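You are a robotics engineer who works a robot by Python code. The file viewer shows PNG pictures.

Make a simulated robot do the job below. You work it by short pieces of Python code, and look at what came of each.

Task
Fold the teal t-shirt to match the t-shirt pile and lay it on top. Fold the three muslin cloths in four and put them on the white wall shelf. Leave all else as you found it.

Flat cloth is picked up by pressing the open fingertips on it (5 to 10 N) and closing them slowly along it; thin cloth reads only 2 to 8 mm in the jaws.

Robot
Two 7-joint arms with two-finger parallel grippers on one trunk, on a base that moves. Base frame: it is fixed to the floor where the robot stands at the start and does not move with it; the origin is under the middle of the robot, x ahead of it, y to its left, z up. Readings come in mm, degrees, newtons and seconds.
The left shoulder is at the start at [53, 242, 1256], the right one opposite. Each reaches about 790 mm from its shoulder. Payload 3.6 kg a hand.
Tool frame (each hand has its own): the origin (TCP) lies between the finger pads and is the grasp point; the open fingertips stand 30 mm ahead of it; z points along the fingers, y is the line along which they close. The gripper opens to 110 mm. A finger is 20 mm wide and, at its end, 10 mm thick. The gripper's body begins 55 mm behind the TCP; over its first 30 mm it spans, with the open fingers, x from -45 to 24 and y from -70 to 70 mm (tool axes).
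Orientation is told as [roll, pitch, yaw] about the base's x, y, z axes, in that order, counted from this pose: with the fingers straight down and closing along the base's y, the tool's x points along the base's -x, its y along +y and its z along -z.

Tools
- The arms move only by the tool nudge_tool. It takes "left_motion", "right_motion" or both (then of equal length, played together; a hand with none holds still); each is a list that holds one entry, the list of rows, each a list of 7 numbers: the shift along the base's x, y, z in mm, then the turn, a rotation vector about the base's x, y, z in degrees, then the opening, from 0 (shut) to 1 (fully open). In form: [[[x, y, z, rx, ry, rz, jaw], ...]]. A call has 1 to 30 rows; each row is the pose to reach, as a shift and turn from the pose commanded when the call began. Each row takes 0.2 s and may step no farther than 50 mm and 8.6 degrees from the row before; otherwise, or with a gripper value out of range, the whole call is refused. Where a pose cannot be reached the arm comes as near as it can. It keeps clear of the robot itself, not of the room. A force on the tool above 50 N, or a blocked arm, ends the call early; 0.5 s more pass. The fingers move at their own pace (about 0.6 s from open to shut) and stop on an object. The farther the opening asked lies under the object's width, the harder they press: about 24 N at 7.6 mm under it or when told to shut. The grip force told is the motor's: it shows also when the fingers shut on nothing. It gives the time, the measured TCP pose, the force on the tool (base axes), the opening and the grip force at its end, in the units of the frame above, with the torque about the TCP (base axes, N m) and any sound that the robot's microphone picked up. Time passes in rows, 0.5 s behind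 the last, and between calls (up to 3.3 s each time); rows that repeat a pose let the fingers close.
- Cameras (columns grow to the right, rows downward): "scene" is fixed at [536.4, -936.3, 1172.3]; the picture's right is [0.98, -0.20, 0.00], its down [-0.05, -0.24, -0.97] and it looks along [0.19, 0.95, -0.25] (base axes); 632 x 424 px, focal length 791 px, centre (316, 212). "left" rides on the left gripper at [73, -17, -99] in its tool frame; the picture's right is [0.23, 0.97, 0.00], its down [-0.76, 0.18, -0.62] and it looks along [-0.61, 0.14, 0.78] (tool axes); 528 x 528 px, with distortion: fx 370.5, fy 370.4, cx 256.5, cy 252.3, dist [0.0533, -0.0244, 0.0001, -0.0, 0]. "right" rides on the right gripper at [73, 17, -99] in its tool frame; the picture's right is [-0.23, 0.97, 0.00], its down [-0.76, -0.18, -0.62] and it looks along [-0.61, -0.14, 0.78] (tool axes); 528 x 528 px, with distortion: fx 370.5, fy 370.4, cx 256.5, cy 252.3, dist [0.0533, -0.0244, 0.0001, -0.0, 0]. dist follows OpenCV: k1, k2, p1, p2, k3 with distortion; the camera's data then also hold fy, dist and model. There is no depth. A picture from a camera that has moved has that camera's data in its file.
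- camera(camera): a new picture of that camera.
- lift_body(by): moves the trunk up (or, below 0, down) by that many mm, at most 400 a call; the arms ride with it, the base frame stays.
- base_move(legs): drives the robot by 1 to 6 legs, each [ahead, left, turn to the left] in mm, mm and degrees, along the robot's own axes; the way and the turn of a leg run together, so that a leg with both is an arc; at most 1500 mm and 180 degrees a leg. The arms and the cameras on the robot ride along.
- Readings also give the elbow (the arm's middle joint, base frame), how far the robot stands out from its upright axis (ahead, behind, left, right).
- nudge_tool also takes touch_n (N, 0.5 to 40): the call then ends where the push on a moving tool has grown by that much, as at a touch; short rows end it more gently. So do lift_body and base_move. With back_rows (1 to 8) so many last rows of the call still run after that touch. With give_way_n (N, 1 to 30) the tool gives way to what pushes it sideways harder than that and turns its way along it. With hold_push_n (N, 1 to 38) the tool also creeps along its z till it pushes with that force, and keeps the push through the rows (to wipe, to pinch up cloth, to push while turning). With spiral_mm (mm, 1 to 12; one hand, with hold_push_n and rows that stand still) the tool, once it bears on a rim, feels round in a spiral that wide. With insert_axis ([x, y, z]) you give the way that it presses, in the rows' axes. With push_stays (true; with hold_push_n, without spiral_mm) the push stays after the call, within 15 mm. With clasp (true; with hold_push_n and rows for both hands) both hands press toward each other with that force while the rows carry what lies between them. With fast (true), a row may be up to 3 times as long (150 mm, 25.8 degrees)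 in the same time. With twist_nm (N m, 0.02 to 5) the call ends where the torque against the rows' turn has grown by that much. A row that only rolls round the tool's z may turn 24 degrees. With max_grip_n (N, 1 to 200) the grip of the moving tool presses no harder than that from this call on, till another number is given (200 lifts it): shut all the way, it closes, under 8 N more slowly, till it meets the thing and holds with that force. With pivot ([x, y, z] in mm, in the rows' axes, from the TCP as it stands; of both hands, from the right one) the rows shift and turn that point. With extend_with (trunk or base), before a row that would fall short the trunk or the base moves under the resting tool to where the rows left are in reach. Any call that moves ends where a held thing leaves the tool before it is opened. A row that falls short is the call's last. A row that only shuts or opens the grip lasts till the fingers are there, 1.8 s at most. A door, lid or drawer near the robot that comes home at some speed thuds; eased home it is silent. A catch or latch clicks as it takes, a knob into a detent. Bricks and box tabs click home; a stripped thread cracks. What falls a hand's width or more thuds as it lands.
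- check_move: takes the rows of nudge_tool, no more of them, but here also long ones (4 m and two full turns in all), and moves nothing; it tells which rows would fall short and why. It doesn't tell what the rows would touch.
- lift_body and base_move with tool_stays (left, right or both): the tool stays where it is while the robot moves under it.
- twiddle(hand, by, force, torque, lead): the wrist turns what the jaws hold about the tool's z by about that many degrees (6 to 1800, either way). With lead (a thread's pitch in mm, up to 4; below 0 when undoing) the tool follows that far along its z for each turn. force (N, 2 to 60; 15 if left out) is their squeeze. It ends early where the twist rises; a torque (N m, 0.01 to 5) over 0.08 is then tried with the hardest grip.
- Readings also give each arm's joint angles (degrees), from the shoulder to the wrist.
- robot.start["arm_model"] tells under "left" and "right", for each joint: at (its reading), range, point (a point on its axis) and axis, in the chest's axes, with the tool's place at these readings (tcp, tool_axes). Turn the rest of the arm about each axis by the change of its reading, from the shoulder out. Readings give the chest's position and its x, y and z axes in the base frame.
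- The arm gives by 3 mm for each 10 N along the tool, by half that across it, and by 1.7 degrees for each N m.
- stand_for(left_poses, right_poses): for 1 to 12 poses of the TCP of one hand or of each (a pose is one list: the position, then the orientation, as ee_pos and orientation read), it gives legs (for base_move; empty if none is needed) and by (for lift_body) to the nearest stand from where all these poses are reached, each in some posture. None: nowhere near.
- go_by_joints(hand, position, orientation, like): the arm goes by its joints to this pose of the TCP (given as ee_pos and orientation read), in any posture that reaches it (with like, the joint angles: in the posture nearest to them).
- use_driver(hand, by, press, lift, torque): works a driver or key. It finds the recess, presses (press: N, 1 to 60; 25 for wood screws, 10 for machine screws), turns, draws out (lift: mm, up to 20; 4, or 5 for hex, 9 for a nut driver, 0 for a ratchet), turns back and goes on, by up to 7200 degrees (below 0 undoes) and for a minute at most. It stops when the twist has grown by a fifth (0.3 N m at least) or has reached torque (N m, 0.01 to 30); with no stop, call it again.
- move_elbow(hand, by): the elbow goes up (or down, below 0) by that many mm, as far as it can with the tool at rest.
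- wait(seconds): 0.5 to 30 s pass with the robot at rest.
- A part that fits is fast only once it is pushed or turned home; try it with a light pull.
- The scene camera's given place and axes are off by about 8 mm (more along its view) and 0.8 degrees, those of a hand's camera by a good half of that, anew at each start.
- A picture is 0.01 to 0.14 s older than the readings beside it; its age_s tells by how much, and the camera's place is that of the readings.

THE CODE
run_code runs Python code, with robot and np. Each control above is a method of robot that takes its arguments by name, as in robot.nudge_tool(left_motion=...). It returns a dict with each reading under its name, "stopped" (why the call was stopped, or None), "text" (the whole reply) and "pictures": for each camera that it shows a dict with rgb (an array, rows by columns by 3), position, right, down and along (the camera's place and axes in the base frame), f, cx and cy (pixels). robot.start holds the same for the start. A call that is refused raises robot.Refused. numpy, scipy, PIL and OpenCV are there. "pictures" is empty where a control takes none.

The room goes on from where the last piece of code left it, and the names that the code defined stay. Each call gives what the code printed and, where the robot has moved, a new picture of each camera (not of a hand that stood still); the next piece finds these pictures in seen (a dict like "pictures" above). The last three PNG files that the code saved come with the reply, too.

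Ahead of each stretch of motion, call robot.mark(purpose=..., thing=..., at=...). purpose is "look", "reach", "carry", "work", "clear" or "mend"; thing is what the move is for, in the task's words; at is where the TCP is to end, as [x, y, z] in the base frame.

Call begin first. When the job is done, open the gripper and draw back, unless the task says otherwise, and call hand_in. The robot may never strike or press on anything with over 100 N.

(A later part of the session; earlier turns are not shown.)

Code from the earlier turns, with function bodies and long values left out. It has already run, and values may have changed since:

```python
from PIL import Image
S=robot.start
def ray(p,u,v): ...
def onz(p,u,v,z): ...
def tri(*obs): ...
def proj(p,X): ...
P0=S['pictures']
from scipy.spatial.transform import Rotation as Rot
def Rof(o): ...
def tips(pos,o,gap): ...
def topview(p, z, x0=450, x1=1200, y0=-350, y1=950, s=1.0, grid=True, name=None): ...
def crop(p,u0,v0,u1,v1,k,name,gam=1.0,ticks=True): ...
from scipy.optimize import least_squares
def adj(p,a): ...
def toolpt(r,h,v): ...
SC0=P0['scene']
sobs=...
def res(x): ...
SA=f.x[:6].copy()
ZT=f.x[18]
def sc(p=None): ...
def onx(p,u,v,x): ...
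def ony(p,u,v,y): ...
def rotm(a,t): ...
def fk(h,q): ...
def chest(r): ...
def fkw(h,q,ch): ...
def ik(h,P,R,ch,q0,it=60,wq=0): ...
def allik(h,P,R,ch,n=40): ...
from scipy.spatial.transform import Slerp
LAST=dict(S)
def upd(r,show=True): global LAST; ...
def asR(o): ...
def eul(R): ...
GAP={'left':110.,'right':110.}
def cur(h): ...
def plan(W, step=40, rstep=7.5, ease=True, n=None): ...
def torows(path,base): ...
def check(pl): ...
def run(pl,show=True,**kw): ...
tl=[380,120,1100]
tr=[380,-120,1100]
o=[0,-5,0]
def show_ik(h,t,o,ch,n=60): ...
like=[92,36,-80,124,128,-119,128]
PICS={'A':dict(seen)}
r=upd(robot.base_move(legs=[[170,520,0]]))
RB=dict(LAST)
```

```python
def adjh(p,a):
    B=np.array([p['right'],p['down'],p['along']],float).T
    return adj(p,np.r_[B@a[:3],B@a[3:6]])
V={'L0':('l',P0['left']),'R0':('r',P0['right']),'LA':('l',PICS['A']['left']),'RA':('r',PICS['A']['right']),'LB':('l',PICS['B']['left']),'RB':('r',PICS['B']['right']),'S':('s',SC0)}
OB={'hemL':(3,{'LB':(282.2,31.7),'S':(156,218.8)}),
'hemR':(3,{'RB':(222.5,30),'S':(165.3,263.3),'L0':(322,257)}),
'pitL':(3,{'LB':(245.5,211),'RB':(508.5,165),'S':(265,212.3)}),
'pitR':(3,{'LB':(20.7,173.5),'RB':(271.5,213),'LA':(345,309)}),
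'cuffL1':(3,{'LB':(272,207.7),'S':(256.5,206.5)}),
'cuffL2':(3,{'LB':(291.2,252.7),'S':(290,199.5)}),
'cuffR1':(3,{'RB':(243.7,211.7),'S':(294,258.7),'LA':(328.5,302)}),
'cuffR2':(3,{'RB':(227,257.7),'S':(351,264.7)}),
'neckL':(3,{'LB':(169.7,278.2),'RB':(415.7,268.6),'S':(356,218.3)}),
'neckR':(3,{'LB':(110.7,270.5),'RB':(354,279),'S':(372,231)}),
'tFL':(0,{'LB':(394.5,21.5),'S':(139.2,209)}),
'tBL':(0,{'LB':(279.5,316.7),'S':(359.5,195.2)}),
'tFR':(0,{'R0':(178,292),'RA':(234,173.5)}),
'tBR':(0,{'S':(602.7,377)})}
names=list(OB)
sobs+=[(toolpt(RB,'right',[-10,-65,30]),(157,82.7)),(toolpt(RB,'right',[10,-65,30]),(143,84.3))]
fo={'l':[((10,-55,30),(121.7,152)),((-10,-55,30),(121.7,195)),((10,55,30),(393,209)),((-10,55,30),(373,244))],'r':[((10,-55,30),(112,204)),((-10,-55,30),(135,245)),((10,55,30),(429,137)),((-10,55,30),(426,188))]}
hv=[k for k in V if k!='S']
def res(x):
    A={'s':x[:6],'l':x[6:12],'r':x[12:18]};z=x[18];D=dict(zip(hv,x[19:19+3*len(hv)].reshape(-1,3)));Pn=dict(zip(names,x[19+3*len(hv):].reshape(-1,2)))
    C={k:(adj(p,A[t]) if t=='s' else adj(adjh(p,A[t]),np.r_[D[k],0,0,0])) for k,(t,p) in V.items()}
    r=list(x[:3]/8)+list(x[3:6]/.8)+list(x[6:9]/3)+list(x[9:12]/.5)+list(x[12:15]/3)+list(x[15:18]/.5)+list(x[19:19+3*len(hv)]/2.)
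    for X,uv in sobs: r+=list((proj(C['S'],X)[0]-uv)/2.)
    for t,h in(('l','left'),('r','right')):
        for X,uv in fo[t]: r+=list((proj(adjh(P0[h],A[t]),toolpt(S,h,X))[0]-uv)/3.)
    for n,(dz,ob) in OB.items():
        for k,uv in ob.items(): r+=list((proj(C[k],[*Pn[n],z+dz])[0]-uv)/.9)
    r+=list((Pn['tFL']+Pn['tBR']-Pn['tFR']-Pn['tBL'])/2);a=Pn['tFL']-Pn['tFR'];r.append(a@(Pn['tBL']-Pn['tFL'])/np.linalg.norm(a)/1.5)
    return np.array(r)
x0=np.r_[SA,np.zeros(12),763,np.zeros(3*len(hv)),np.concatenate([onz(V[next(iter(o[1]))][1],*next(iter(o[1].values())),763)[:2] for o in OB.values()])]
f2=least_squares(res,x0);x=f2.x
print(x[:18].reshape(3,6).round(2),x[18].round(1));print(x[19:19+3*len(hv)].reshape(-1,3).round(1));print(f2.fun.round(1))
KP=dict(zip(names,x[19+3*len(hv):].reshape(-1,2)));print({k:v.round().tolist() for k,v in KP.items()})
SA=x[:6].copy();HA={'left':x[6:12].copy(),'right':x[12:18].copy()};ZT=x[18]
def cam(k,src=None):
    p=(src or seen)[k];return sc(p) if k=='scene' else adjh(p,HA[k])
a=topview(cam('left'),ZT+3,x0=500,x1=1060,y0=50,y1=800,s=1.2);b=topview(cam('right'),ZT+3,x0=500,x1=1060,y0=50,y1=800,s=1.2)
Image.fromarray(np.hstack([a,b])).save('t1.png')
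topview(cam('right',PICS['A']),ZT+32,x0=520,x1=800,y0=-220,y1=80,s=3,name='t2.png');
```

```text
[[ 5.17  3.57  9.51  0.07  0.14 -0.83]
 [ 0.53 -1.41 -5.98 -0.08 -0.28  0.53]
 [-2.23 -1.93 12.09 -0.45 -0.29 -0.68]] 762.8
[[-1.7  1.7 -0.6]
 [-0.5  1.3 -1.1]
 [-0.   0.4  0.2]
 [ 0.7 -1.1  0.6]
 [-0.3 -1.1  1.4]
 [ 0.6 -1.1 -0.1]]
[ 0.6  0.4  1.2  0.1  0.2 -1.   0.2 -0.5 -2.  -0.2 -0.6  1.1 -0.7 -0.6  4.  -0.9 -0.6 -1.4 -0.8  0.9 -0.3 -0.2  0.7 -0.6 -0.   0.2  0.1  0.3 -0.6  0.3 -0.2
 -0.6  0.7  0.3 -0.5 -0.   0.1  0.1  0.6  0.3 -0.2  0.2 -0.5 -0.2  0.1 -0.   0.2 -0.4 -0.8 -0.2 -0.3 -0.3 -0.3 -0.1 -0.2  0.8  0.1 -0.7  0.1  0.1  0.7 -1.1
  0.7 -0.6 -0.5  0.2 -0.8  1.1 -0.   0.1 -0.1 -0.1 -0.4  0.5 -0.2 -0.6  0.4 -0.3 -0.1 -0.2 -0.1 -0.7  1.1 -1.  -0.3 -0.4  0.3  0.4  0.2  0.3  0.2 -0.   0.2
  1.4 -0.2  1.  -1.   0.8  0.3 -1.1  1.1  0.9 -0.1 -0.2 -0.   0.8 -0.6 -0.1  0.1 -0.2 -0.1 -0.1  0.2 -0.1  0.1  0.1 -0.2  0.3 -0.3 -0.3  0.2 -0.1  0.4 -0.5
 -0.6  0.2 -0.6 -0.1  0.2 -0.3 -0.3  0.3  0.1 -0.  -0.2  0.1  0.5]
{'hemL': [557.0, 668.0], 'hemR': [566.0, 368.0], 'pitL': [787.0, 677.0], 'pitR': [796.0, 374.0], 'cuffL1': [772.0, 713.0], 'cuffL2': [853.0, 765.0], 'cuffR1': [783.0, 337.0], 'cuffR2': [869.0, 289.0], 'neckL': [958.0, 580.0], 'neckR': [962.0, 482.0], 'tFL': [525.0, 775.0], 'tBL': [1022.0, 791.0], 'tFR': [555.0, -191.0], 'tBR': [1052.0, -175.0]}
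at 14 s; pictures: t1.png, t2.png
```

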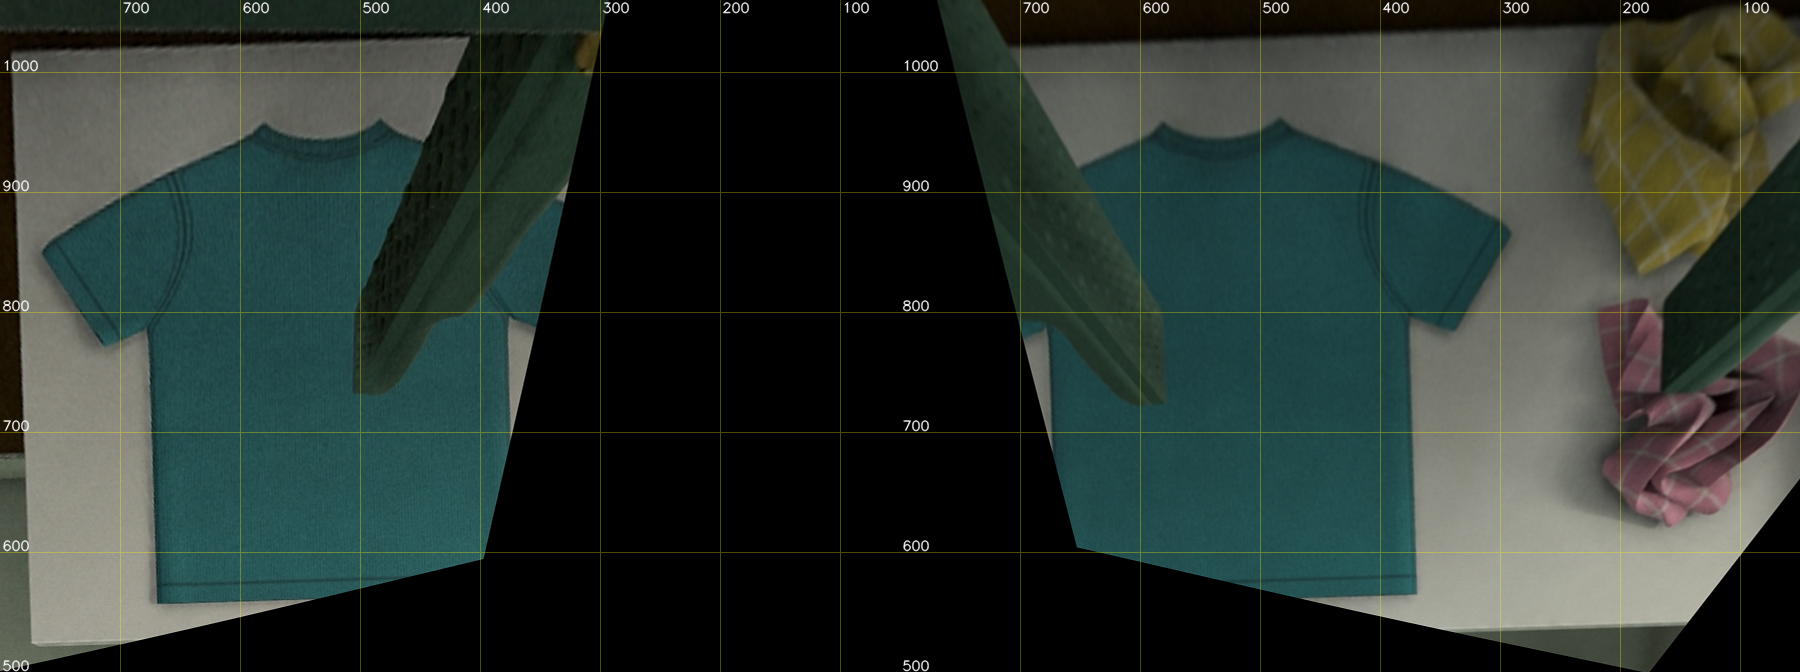

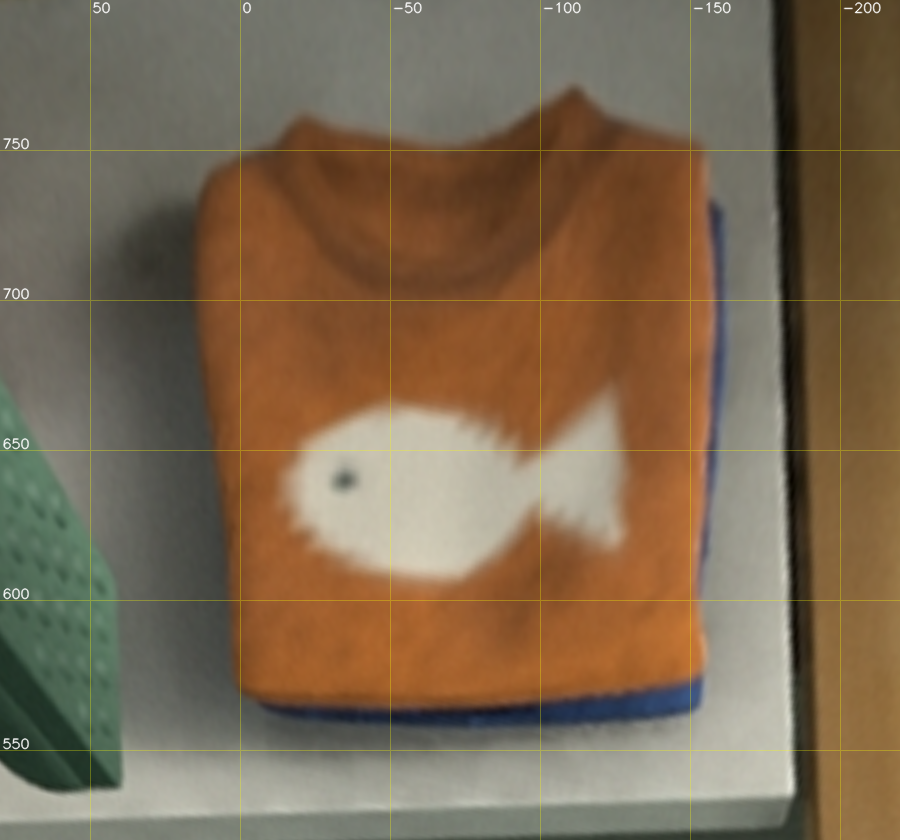

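```python
robot.mark(purpose='reach',thing='teal t-shirt',at=[550,648,900])
r=upd(robot.lift_body(by=-200));print(r['chest axes'],r['stands out'],r['trunk travel left (down, up)'])
```

```text
t 16.5 stopped: None | base [172.1, 530.0, 0.0] chest [275.3, 525.7, 1055.1]
  left [549.7, 647.0, 900.2] [0.1, -5.0, 0.3] F [-0.2, 0.2, -0.2] gap 110.0 0.1 elb [539.2, 928.1, 1157.1] q [132.0, 36.0, -106.0, 138.0, 125.0, -90.0, 125.0]
  right [551.3, 407.1, 900.2] [0.0, -4.9, 0.3] F [0.0, -0.2, 0.3] gap 110.0 0.1 elb [543.0, 124.9, 1155.9] q [132.0, 36.0, -105.0, 138.0, 126.0, -91.0, 125.0]
[[0.957, 0.0041, -0.2901], [-0.0043, 1.0, 0.0001], [0.2901, 0.0012, 0.957]] [440.0, 290.0, 470.0, 470.0] [-170.0, 594.0]
at 17 s; pictures: scene, right, left
```

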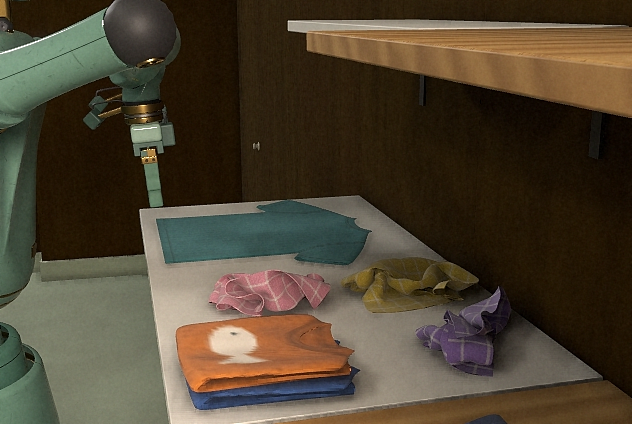

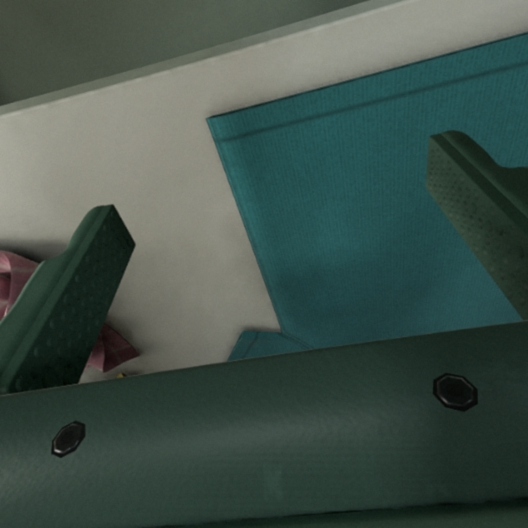

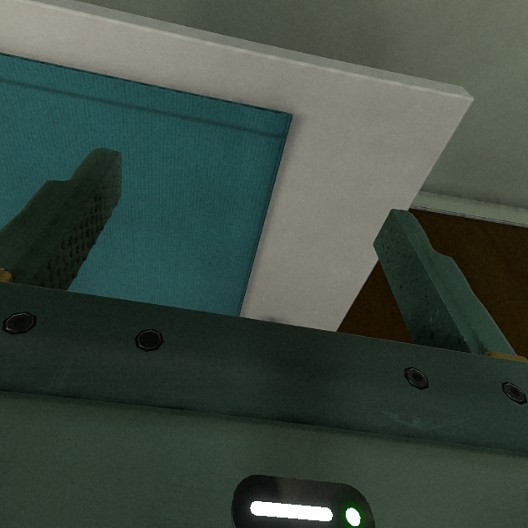

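```python
PICS['C']=dict(seen);RC=dict(LAST)
print('belly',ony(sc(),45,130,526).round(),ony(sc(),37,230,526).round(),ony(sc(),20,335,500).round())
print(onz(cam('left'),292.5,114,ZT+3).round(1),onz(cam('left'),473,98,ZT).round(1),onz(cam('right'),207,118,ZT+3).round(1))
O=np.array([561.5,518]);TH=1.87;U=np.array([np.cos(np.radians(TH)),np.sin(np.radians(TH))]);Vv=np.array([-U[1],U[0]])
def sh(u,v,z): return np.r_[O+u*U+v*Vv,z]
def tipto(p,o): return np.array(p,float)-30*asR(o)[:,2]   # TCP for a fingertip place
def sidefold(sg,m=84.5,dx=0):
    far,near=('left','right') if sg>0 else ('right','left')
    out={}
    for h,u,va,g,hh,tilt,pit in((far,280,179,40,72,30,-12),(near,24,116,30,30,45,0)):
        pre=[(tipto(sh(u,sg*(va-3+g/2),ZT+9),[0,0,TH])-[dx,0,0],[0,0,TH],g)]
        arc=[]
        for t in np.linspace(0,1,7)[1:]:
            a=np.pi*t;o_=[sg*tilt*t,pit*min(1,2*t),TH]
            arc.append((tipto(sh(u,sg*(m+(va-m)*np.cos(a)),ZT+3+hh*np.sin(a)+11*t),o_)-[dx,0,0],o_,0))
        out[h]=(pre,arc)
    return out
print(Rof([30,0,0])[:,2])
for dx in(50,80):
  for sg in(1,-1):
    F=sidefold(sg,dx=dx);far='left' if sg>0 else 'right'
    W={h:[((np.array(v[0][0][0])+[0,0,60]) if h==far else (cur(h)[0]+v[0][0][0])/2+[0,0,20],v[0][0][1],None)]+v[0]+v[1] for h,v in F.items()}
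    print(dx,sg);check(plan(W))
```

```text
belly [373. 526. 976.] [344. 526. 794.] [301. 500. 604.]
[555.3 668.2 765.8] [523.1 772.3 762.8] [563.9 371.6 765.8]
[ 0.         0.5       -0.8660254]
50 1
21 rows: every row is in reach
50 -1
22 rows: every row is in reach
80 1
20 rows: right hand would fall short: row 15, 16, 17, 18, 19, 20 (row 15: the arm would meet the robot's body; short by 9.0 mm and 3.0 degrees; another posture of the arm reaches the last pose; with extend_with the robot looks for a place from which the rows are in reach)
80 -1
20 rows: left hand would fall short: row 16, 17, 18, 19, 20 (row 16: the arm would meet the robot's body; short by 3.0 mm and 1.0 degrees; another posture of the arm reaches the last pose; with extend_with the robot looks for a place from which the rows are in reach)
at 17 s; pictures: scene
```

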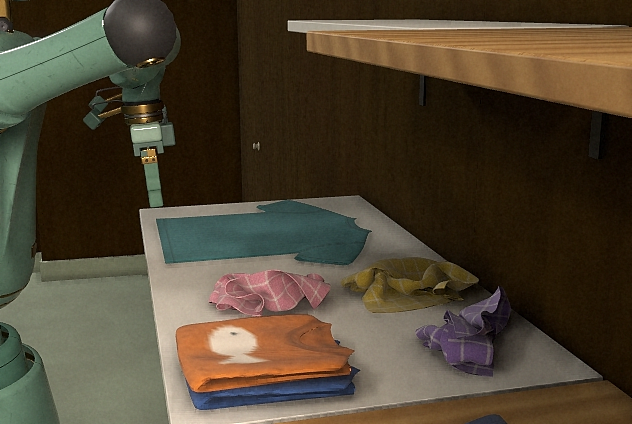

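```python
F=sidefold(1)
robot.mark(purpose='reach',thing='teal t-shirt, left sleeve and hem corner',at=F['left'][0][0][0].round().tolist())
r=upd(robot.base_move(legs=[[52,-4,0]]))
W={}
for h,v in F.items():
    p,o_,g=v[0][0]
    W[h]=[((p+[-50,-5,75]) if h=='left' else (p+[0,-110,75]),[0,-2,TH],g+25),(p+[0,0,25],o_,g),(p+[0,0,2],o_,g)]
pl=plan(W,step=35)
if check(pl): r=run(pl)
```

```text
t 18.0 stopped: None | base [220.8, 519.6, 0.2] chest [325.6, 522.0, 1055.6]
  left [601.1, 643.3, 900.2] [0.0, -4.9, 0.3] F [-0.3, 0.2, 0.1] gap 110.0 0.1 elb [590.0, 925.1, 1157.1] q [132.0, 36.0, -106.0, 138.0, 125.0, -90.0, 125.0]
  right [602.2, 403.4, 900.3] [0.0, -4.9, 0.4] F [-0.2, -0.4, 0.2] gap 110.0 0.0 elb [594.0, 121.0, 1156.1] q [132.0, 36.0, -105.0, 138.0, 125.0, -91.0, 125.0]
12 rows: every row is in reach
t 20.9 stopped: None | base [220.7, 519.6, 0.2] chest [326.0, 522.0, 1055.4]
  left [834.6, 722.9, 803.0] [0.2, -0.2, 1.8] F [0.0, 0.3, 0.0] gap 40.0 0.1 elb [620.9, 909.1, 1053.9] q [109.0, 33.0, -104.0, 81.0, 122.0, -92.0, 77.0]
  right [581.3, 646.4, 803.2] [0.1, -0.1, 1.7] F [-0.3, -0.1, 0.2] gap 30.0 0.1 elb [639.0, 380.1, 1091.9] q [117.0, -13.0, -108.0, 98.0, 121.0, -82.0, 131.0]
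  >> ["left joints allow a turn about the tool's z of: [260.0, -110.0]", "right joints allow a turn about the tool's z of: [60.0, -340.0]"]
at 21 s; pictures: scene, right, left
```

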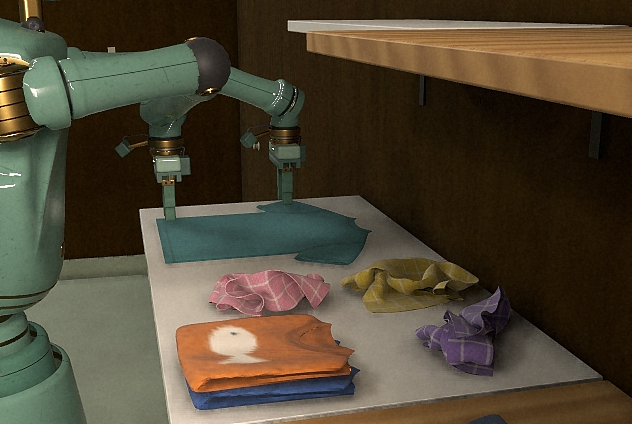

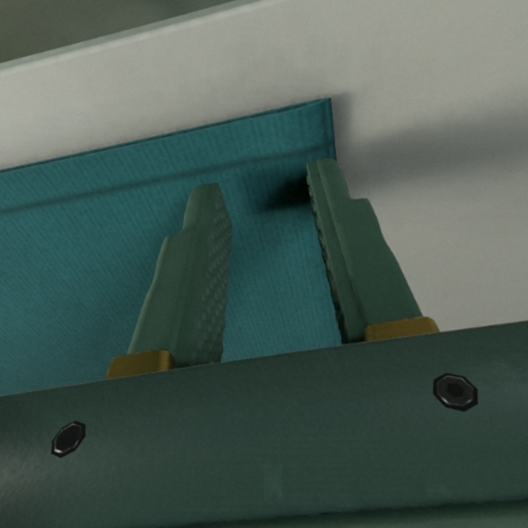

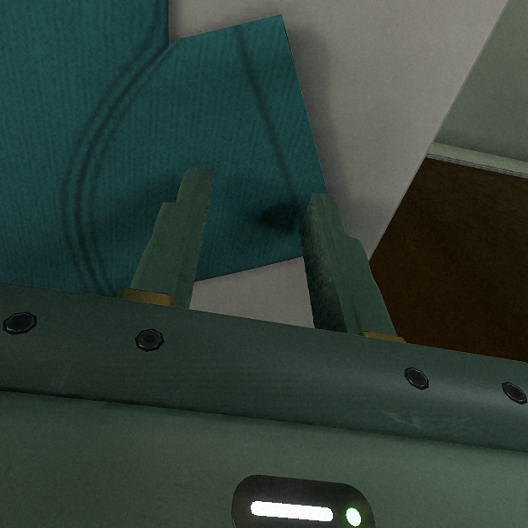

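```python
print(onz(cam('right'),331,97.5,ZT+3).round(1),onz(cam('left'),282,15,ZT+3).round(1))
robot.mark(purpose='reach',thing='teal t-shirt, left sleeve and hem corner',at=[835,722,795])
rows=lambda g,dy:[[0,dy,-2,0,0,0,g/110],[0,dy,-4,0,0,0,g/110]]+[[0,dy,-4,0,0,0,g/110]]*3
r=upd(robot.nudge_tool(left_motion=[rows(40,-1)],right_motion=[rows(30,-2)],hold_push_n=7))
```

```text
[553.7 672.7 765.8] [771.1 714.  765.8]
t 22.2 stopped: None | base [220.7, 519.6, 0.2] chest [324.9, 521.6, 1055.4]
  left [835.3, 722.1, 794.5] [0.2, -0.4, 1.9] F [-1.3, 1.0, 8.1] gap 40.0 0.1 elb [622.0, 907.1, 1048.9] q [108.0, 32.0, -104.0, 80.0, 120.0, -92.0, 76.0]
  right [581.2, 644.8, 795.4] [0.1, -0.3, 1.7] F [1.6, -0.9, 8.3] gap 30.0 0.0 elb [640.1, 379.9, 1087.1] q [116.0, -13.0, -108.0, 98.0, 119.0, -81.0, 131.0]
  >> ["left joints allow a turn about the tool's z of: [260.0, -110.0]", "right joints allow a turn about the tool's z of: [60.0, -330.0]"]
at 22 s; pictures: scene, right, left
```

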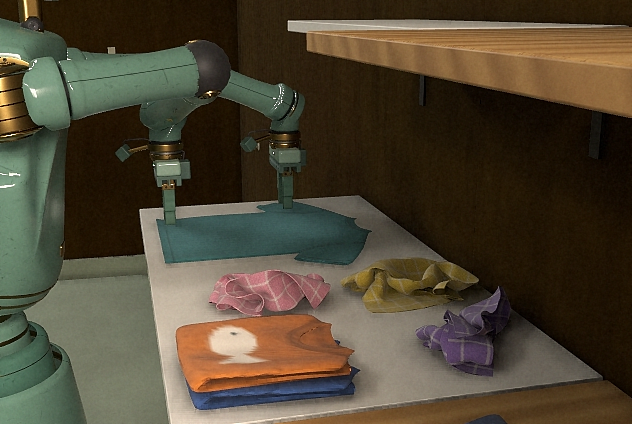

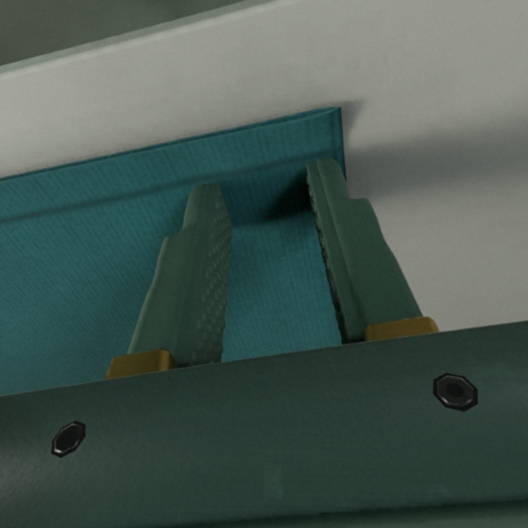

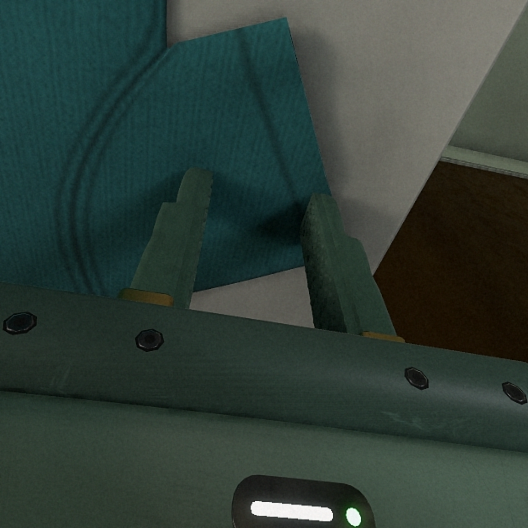

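```python
def closerows(g,shift,n=6,hold=2):
    s=np.array(shift,float)
    rows=[[*(s*(i/n)),0,0,0,g*(1-i/n)/110] for i in range(1,n+1)]
    return [list(map(float,a)) for a in rows+[rows[-1]]*hold]
r=upd(robot.nudge_tool(left_motion=[closerows(40,[*(-Vv*16),0])],right_motion=[closerows(30,[*(-Vv*11),0])],hold_push_n=7))
GAP['left']=GAP['right']=0
crop(seen['scene'],130,150,400,290,6,'c1.png',.8);
```

```text
t 24.0 stopped: None | base [220.7, 519.7, 0.2] chest [325.1, 522.0, 1055.2]
  left [835.6, 706.5, 794.5] [0.2, -0.3, 1.9] F [-1.6, 0.8, 8.5] gap 3.5 22.7 elb [627.0, 896.9, 1048.9] q [108.0, 30.0, -104.0, 79.0, 120.0, -92.0, 78.0]
  right [581.1, 634.3, 795.7] [0.2, -0.2, 1.7] F [0.6, 1.6, 5.8] gap 4.8 3.9 elb [643.1, 370.1, 1089.1] q [116.0, -11.0, -109.0, 100.0, 118.0, -81.0, 131.0]
  >> ["left joints allow a turn about the tool's z of: [260.0, -110.0]", "right joints allow a turn about the tool's z of: [60.0, -340.0]"]
at 24 s; pictures: scene, right, left, c1.png
```

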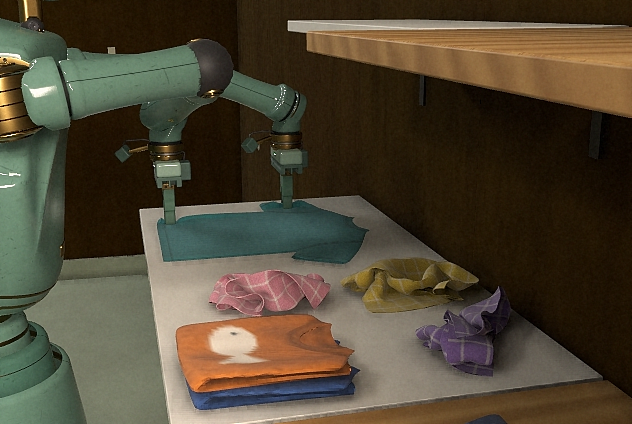

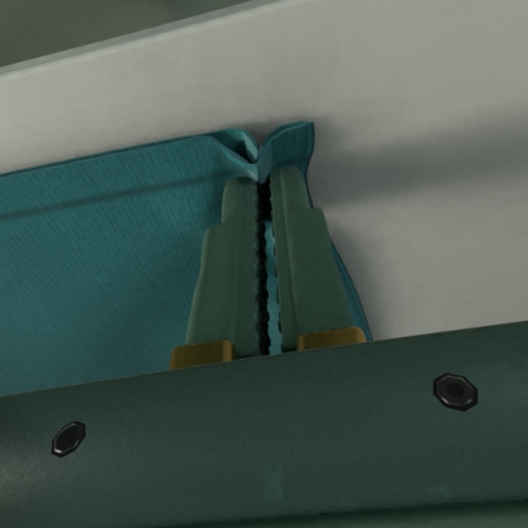

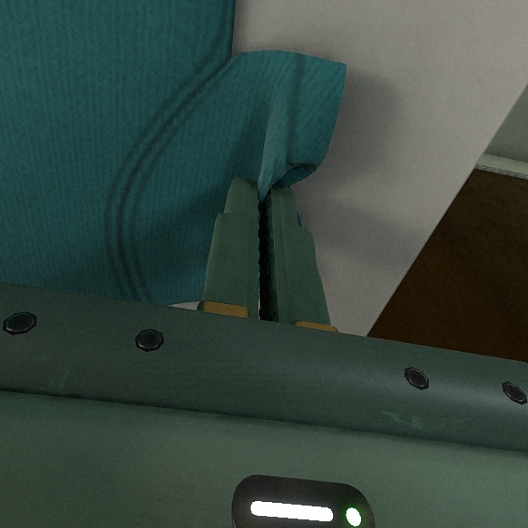

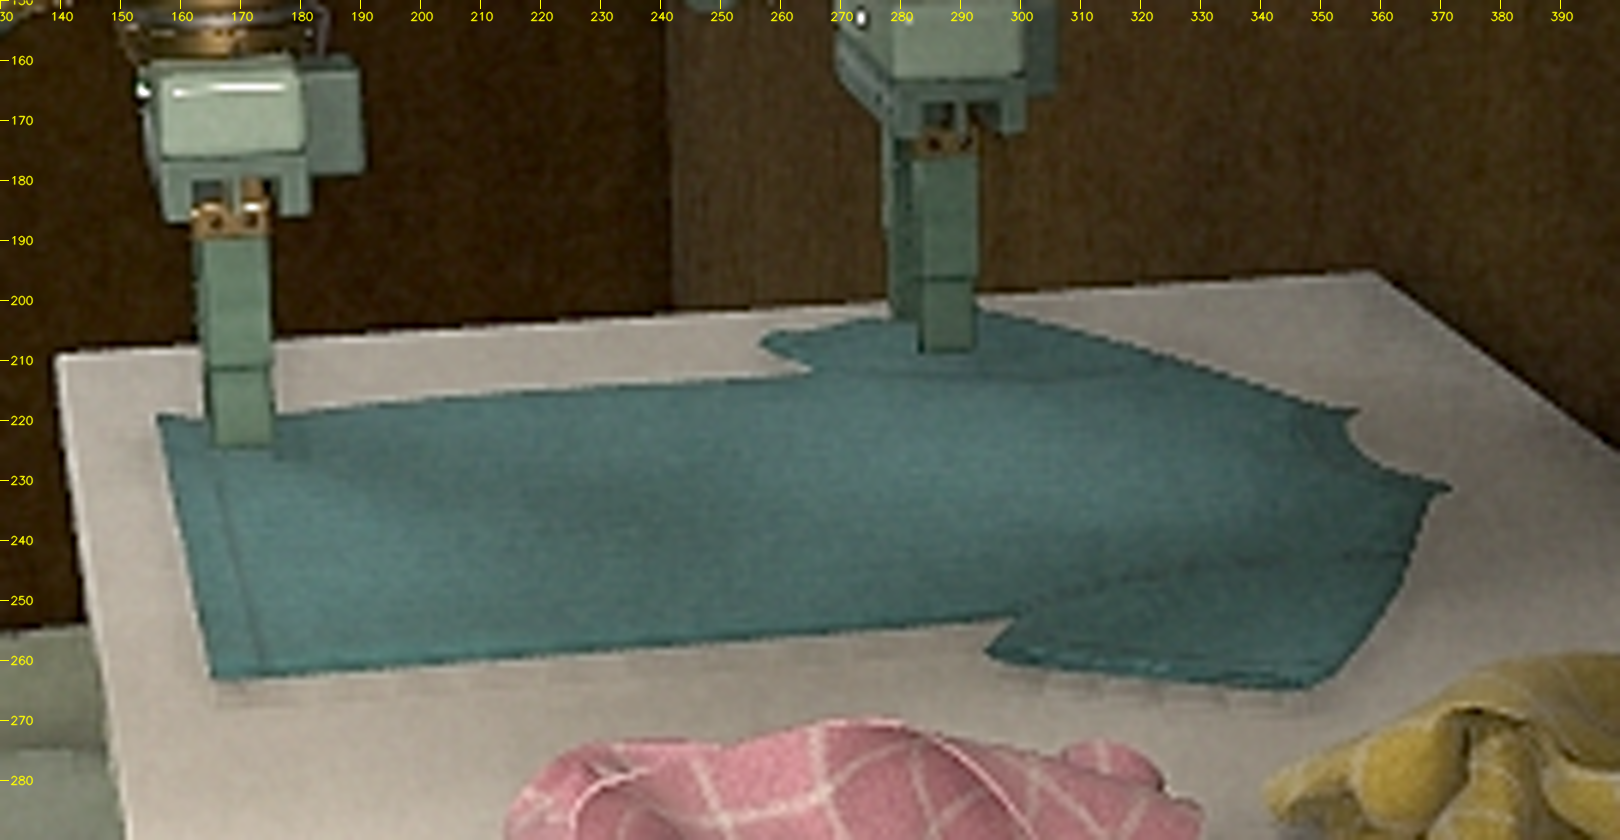

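```python
def snap(k): 
    r=robot.camera(camera=k);p=r['pictures'][k];return sc(p) if k=='scene' else adjh(p,HA[k])
s_=cam('scene')
crop(s_,130,150,400,290,6,'c1.png',.8)
a=topview(s_,ZT+3,x0=500,x1=1000,y0=250,y1=800,s=1.6);b=topview(sc(),ZT+3,x0=500,x1=1000,y0=250,y1=800,s=1.6)
Image.fromarray(np.hstack([a,b])).save('t1.png')
crop(seen['right'],180,80,380,260,6,'c2.png',.6);
```

```text
at 24 s; pictures: c1.png, t1.png, c2.png
```

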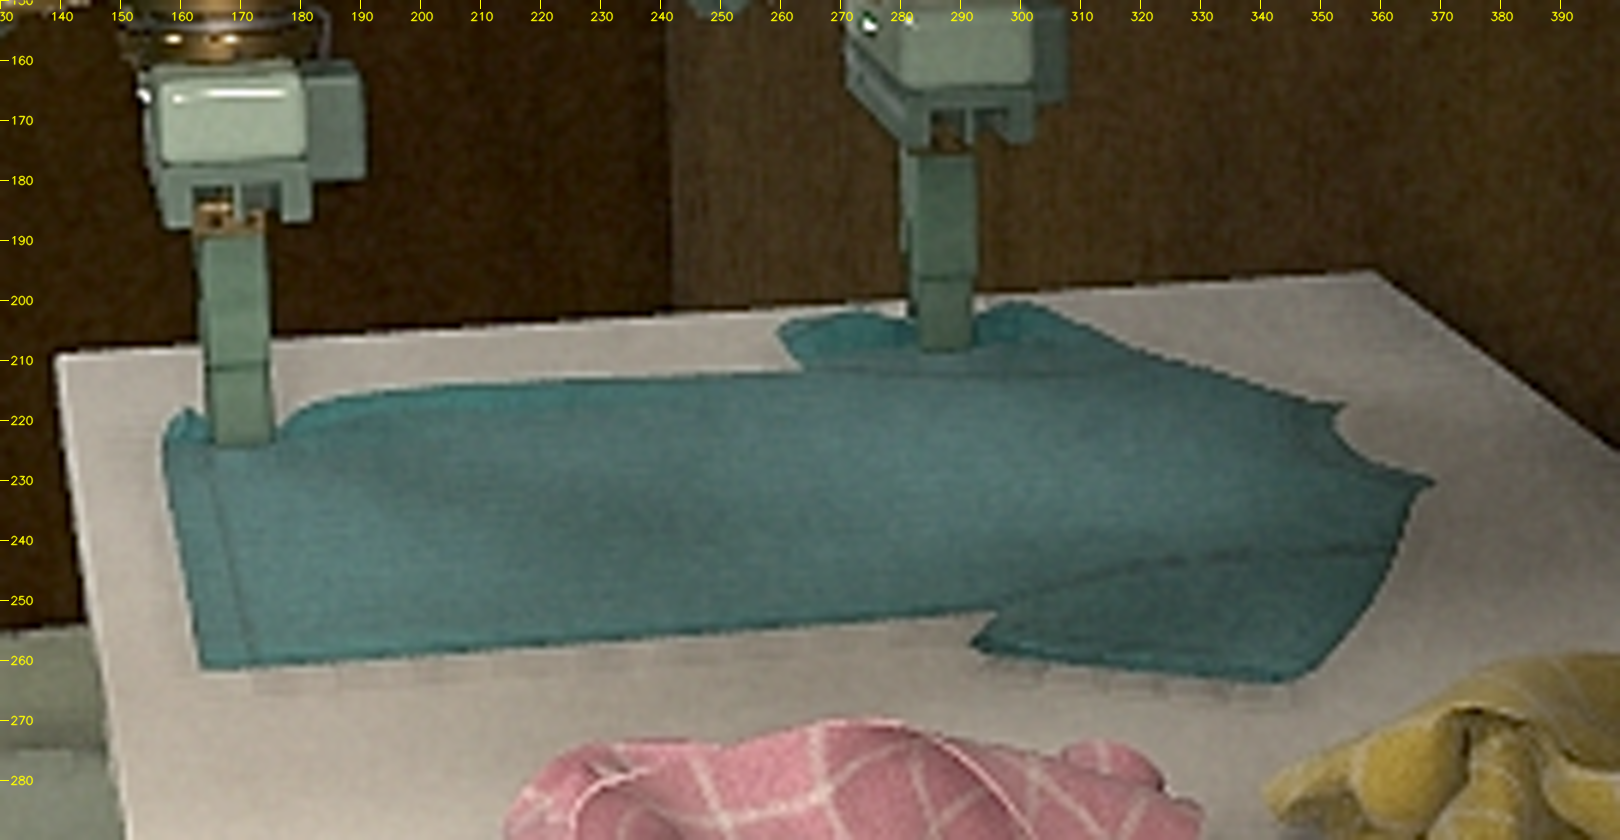

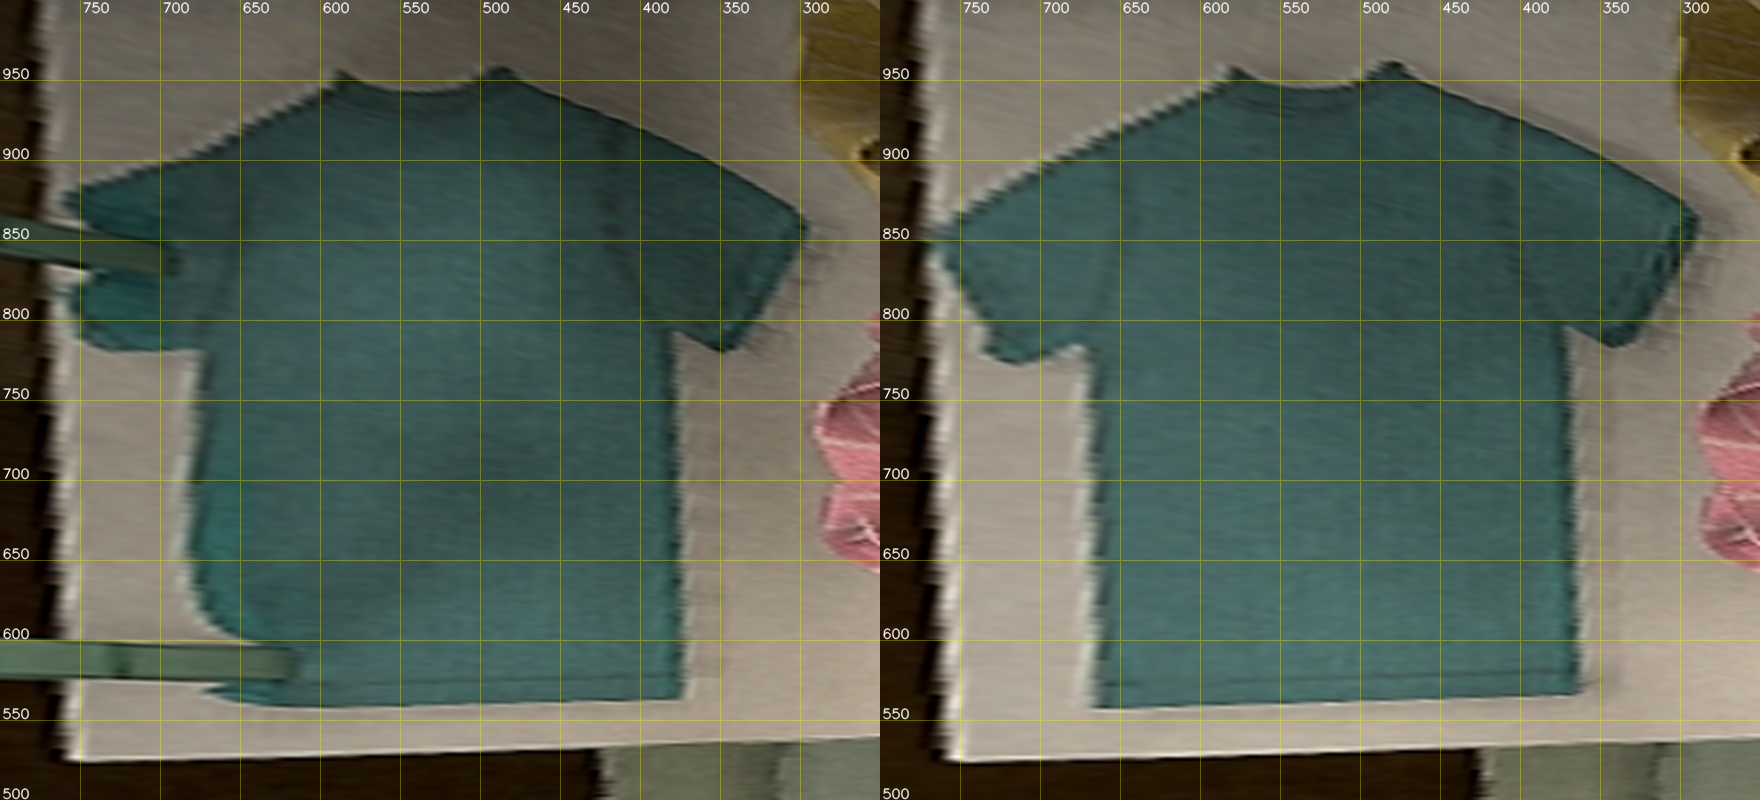

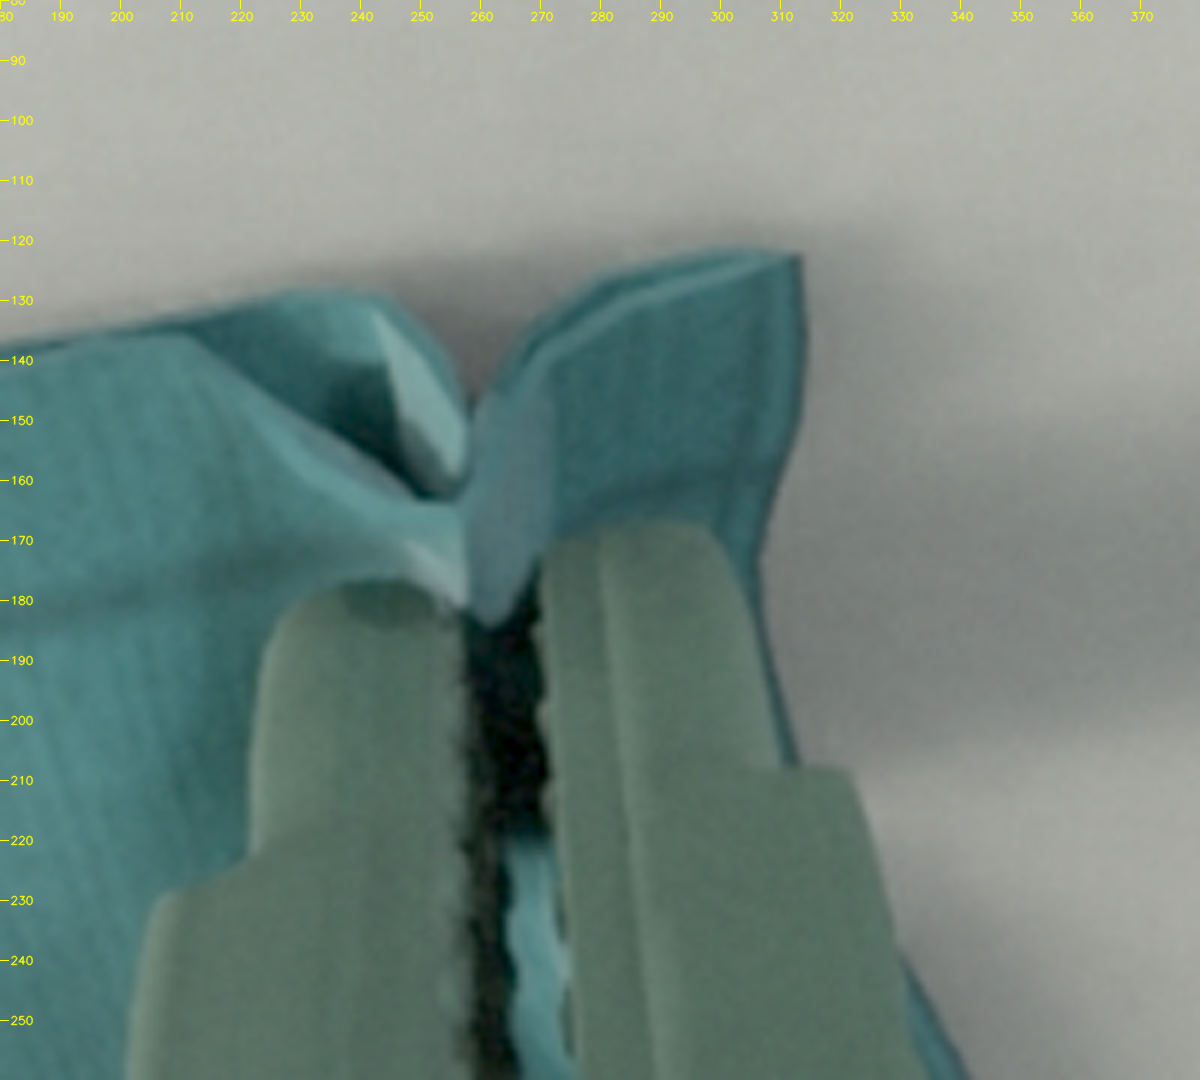

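```python
O=np.array([558.5,526.])
def tip(h): p,R,g=cur(h);return p+30*R[:,2]
def arc(h,end,hh,o1,n=6,lead=1.0):
    a0=tip(h);R_a=cur(h)[1];sl=Slerp([0,1],Rot.from_matrix([R_a,asR(o1)]));out=[]
    for t in np.linspace(0,1,n+1)[1:]:
        s=(1-np.cos(np.pi*t))/2;p=a0+(np.array(end)-a0)*s;p[2]=a0[2]+(end[2]-a0[2])*t+hh*np.sin(np.pi*t)
        R=sl(min(1,t*lead)).as_matrix();out.append((p-30*R[:,2],R,None))
    return out
W={'left':arc('left',sh(279,-2,ZT+17),62,[28,-12,TH]),'right':arc('right',sh(26,63,ZT+17),16,[45,0,TH])}
pl=plan(W,step=18,rstep=4)
robot.mark(purpose='work',thing='teal t-shirt, fold the left side in',at=W['left'][-1][0].round().tolist())
if check(pl): r=run(pl)
crop(snap('scene'),130,150,400,290,6,'c1.png',.8);
```

```text
16 rows: every row is in reach
t 27.7 stopped: None | base [220.7, 519.7, 0.2] chest [325.9, 521.7, 1055.3]
  left [831.9, 518.3, 802.5] [27.8, -11.9, 1.8] F [-0.8, 1.0, -0.4] gap 3.5 22.5 elb [636.0, 653.0, 1050.9] q [110.0, -16.0, -118.0, 48.0, 126.0, -111.0, 104.0]
  right [583.8, 567.7, 799.0] [44.7, 0.2, 2.0] F [-1.0, 0.0, 2.3] gap 4.0 2.0 elb [621.1, 148.8, 977.0] q [93.0, 30.0, -102.0, 129.0, 70.0, -46.0, 118.0]
  >> ["left joints allow a turn about the tool's z of: [280.0, -70.0]", "right joints allow a turn about the tool's z of: [60.0, -360.0]"]
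at 28 s; pictures: scene, right, left, c1.png
```

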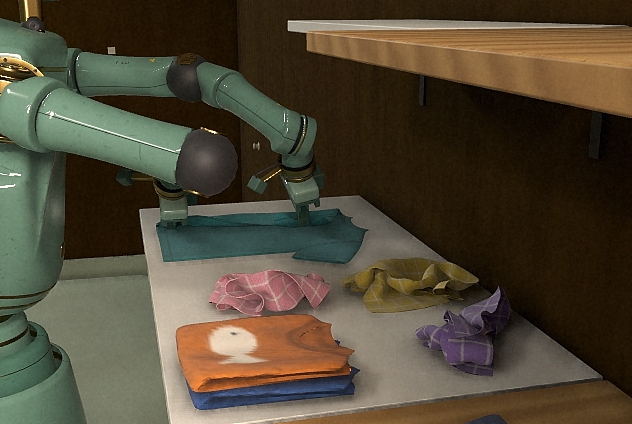

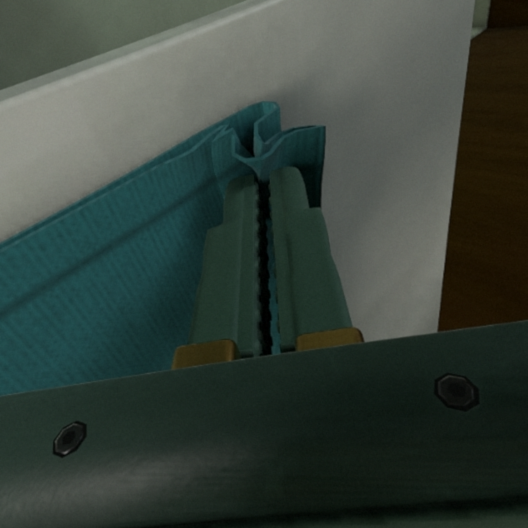

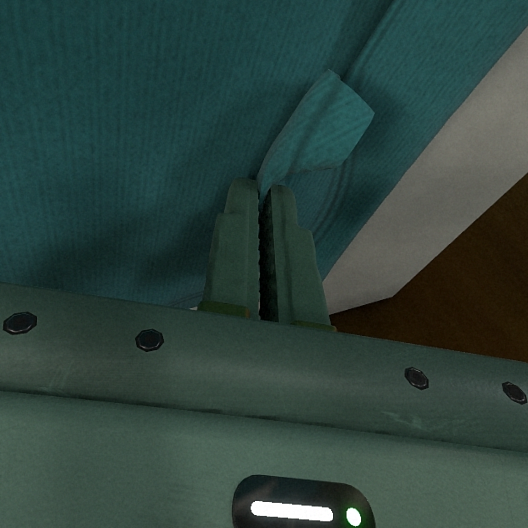

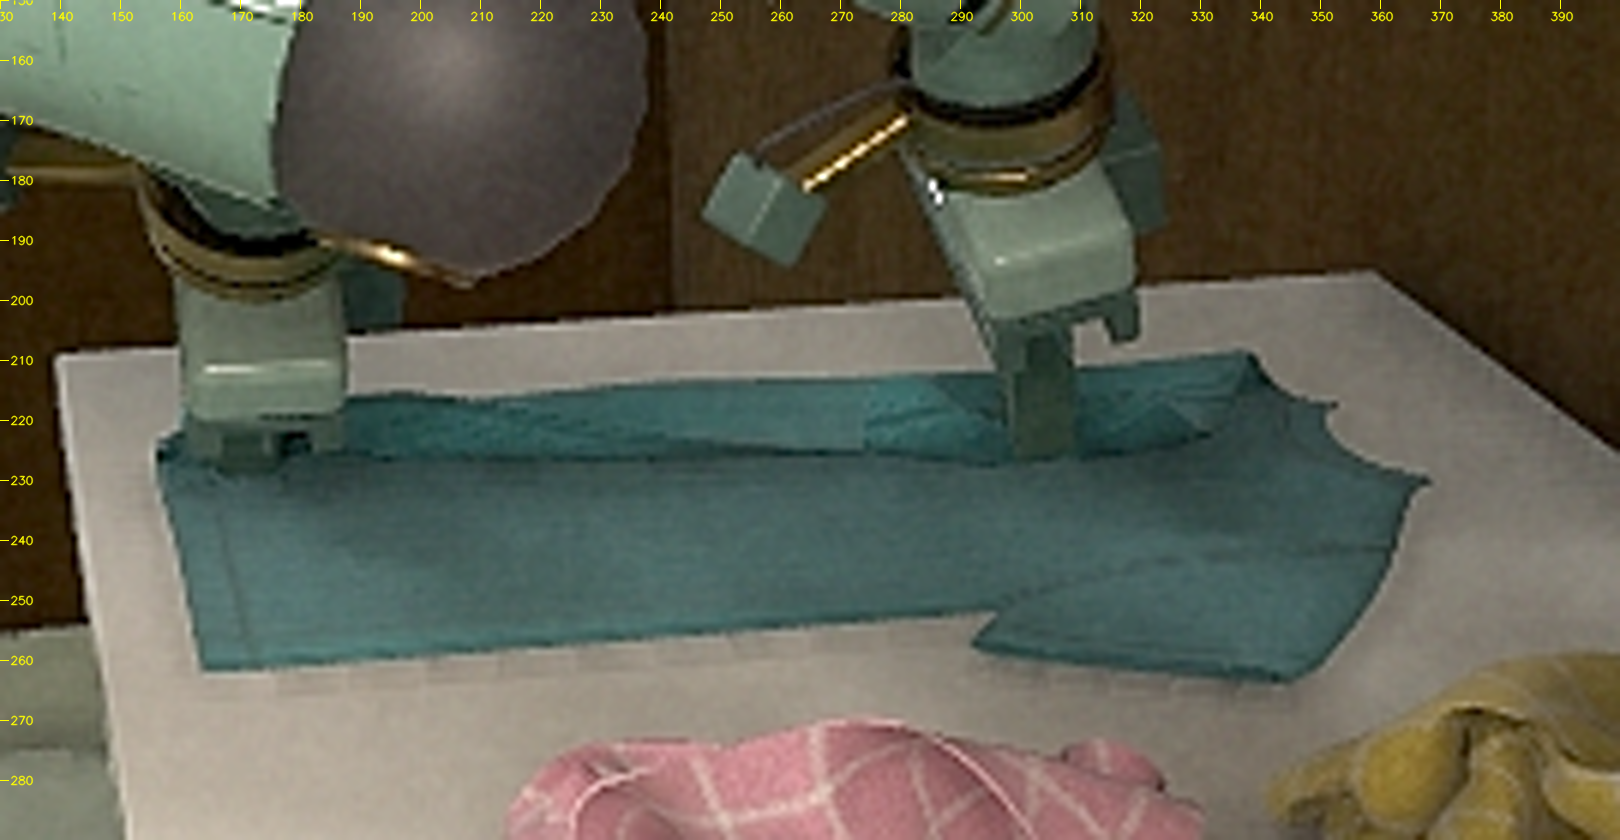

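```python
def uvof(P): d=np.array(P[:2])-O;return np.round([d@U,d@Vv],0)
for px in[(280,112),(255,103),(100,196),(0,243)]:print('R',px,uvof(onz(cam('right'),*px,ZT+6)))
for px in[(527,28),(430,147),(330,272)]:print('L',px,uvof(onz(cam('left'),*px,ZT+8)))
a=crop(seen['right'],160,70,380,270,5,None,.55);b=crop(seen['left'],200,20,420,220,5,None,.55)
Image.fromarray(np.hstack([a,b])).save('c2.png')
```

```text
R (280, 112) [ 5. 84.]
R (255, 103) [-2. 73.]
R (100, 196) [ 0. 12.]
R (0, 243) [ -1. -14.]
L (527, 28) [201.  91.]
L (430, 147) [256.  90.]
L (330, 272) [363.  89.]
at 28 s; pictures: none, as the robot has not moved
```

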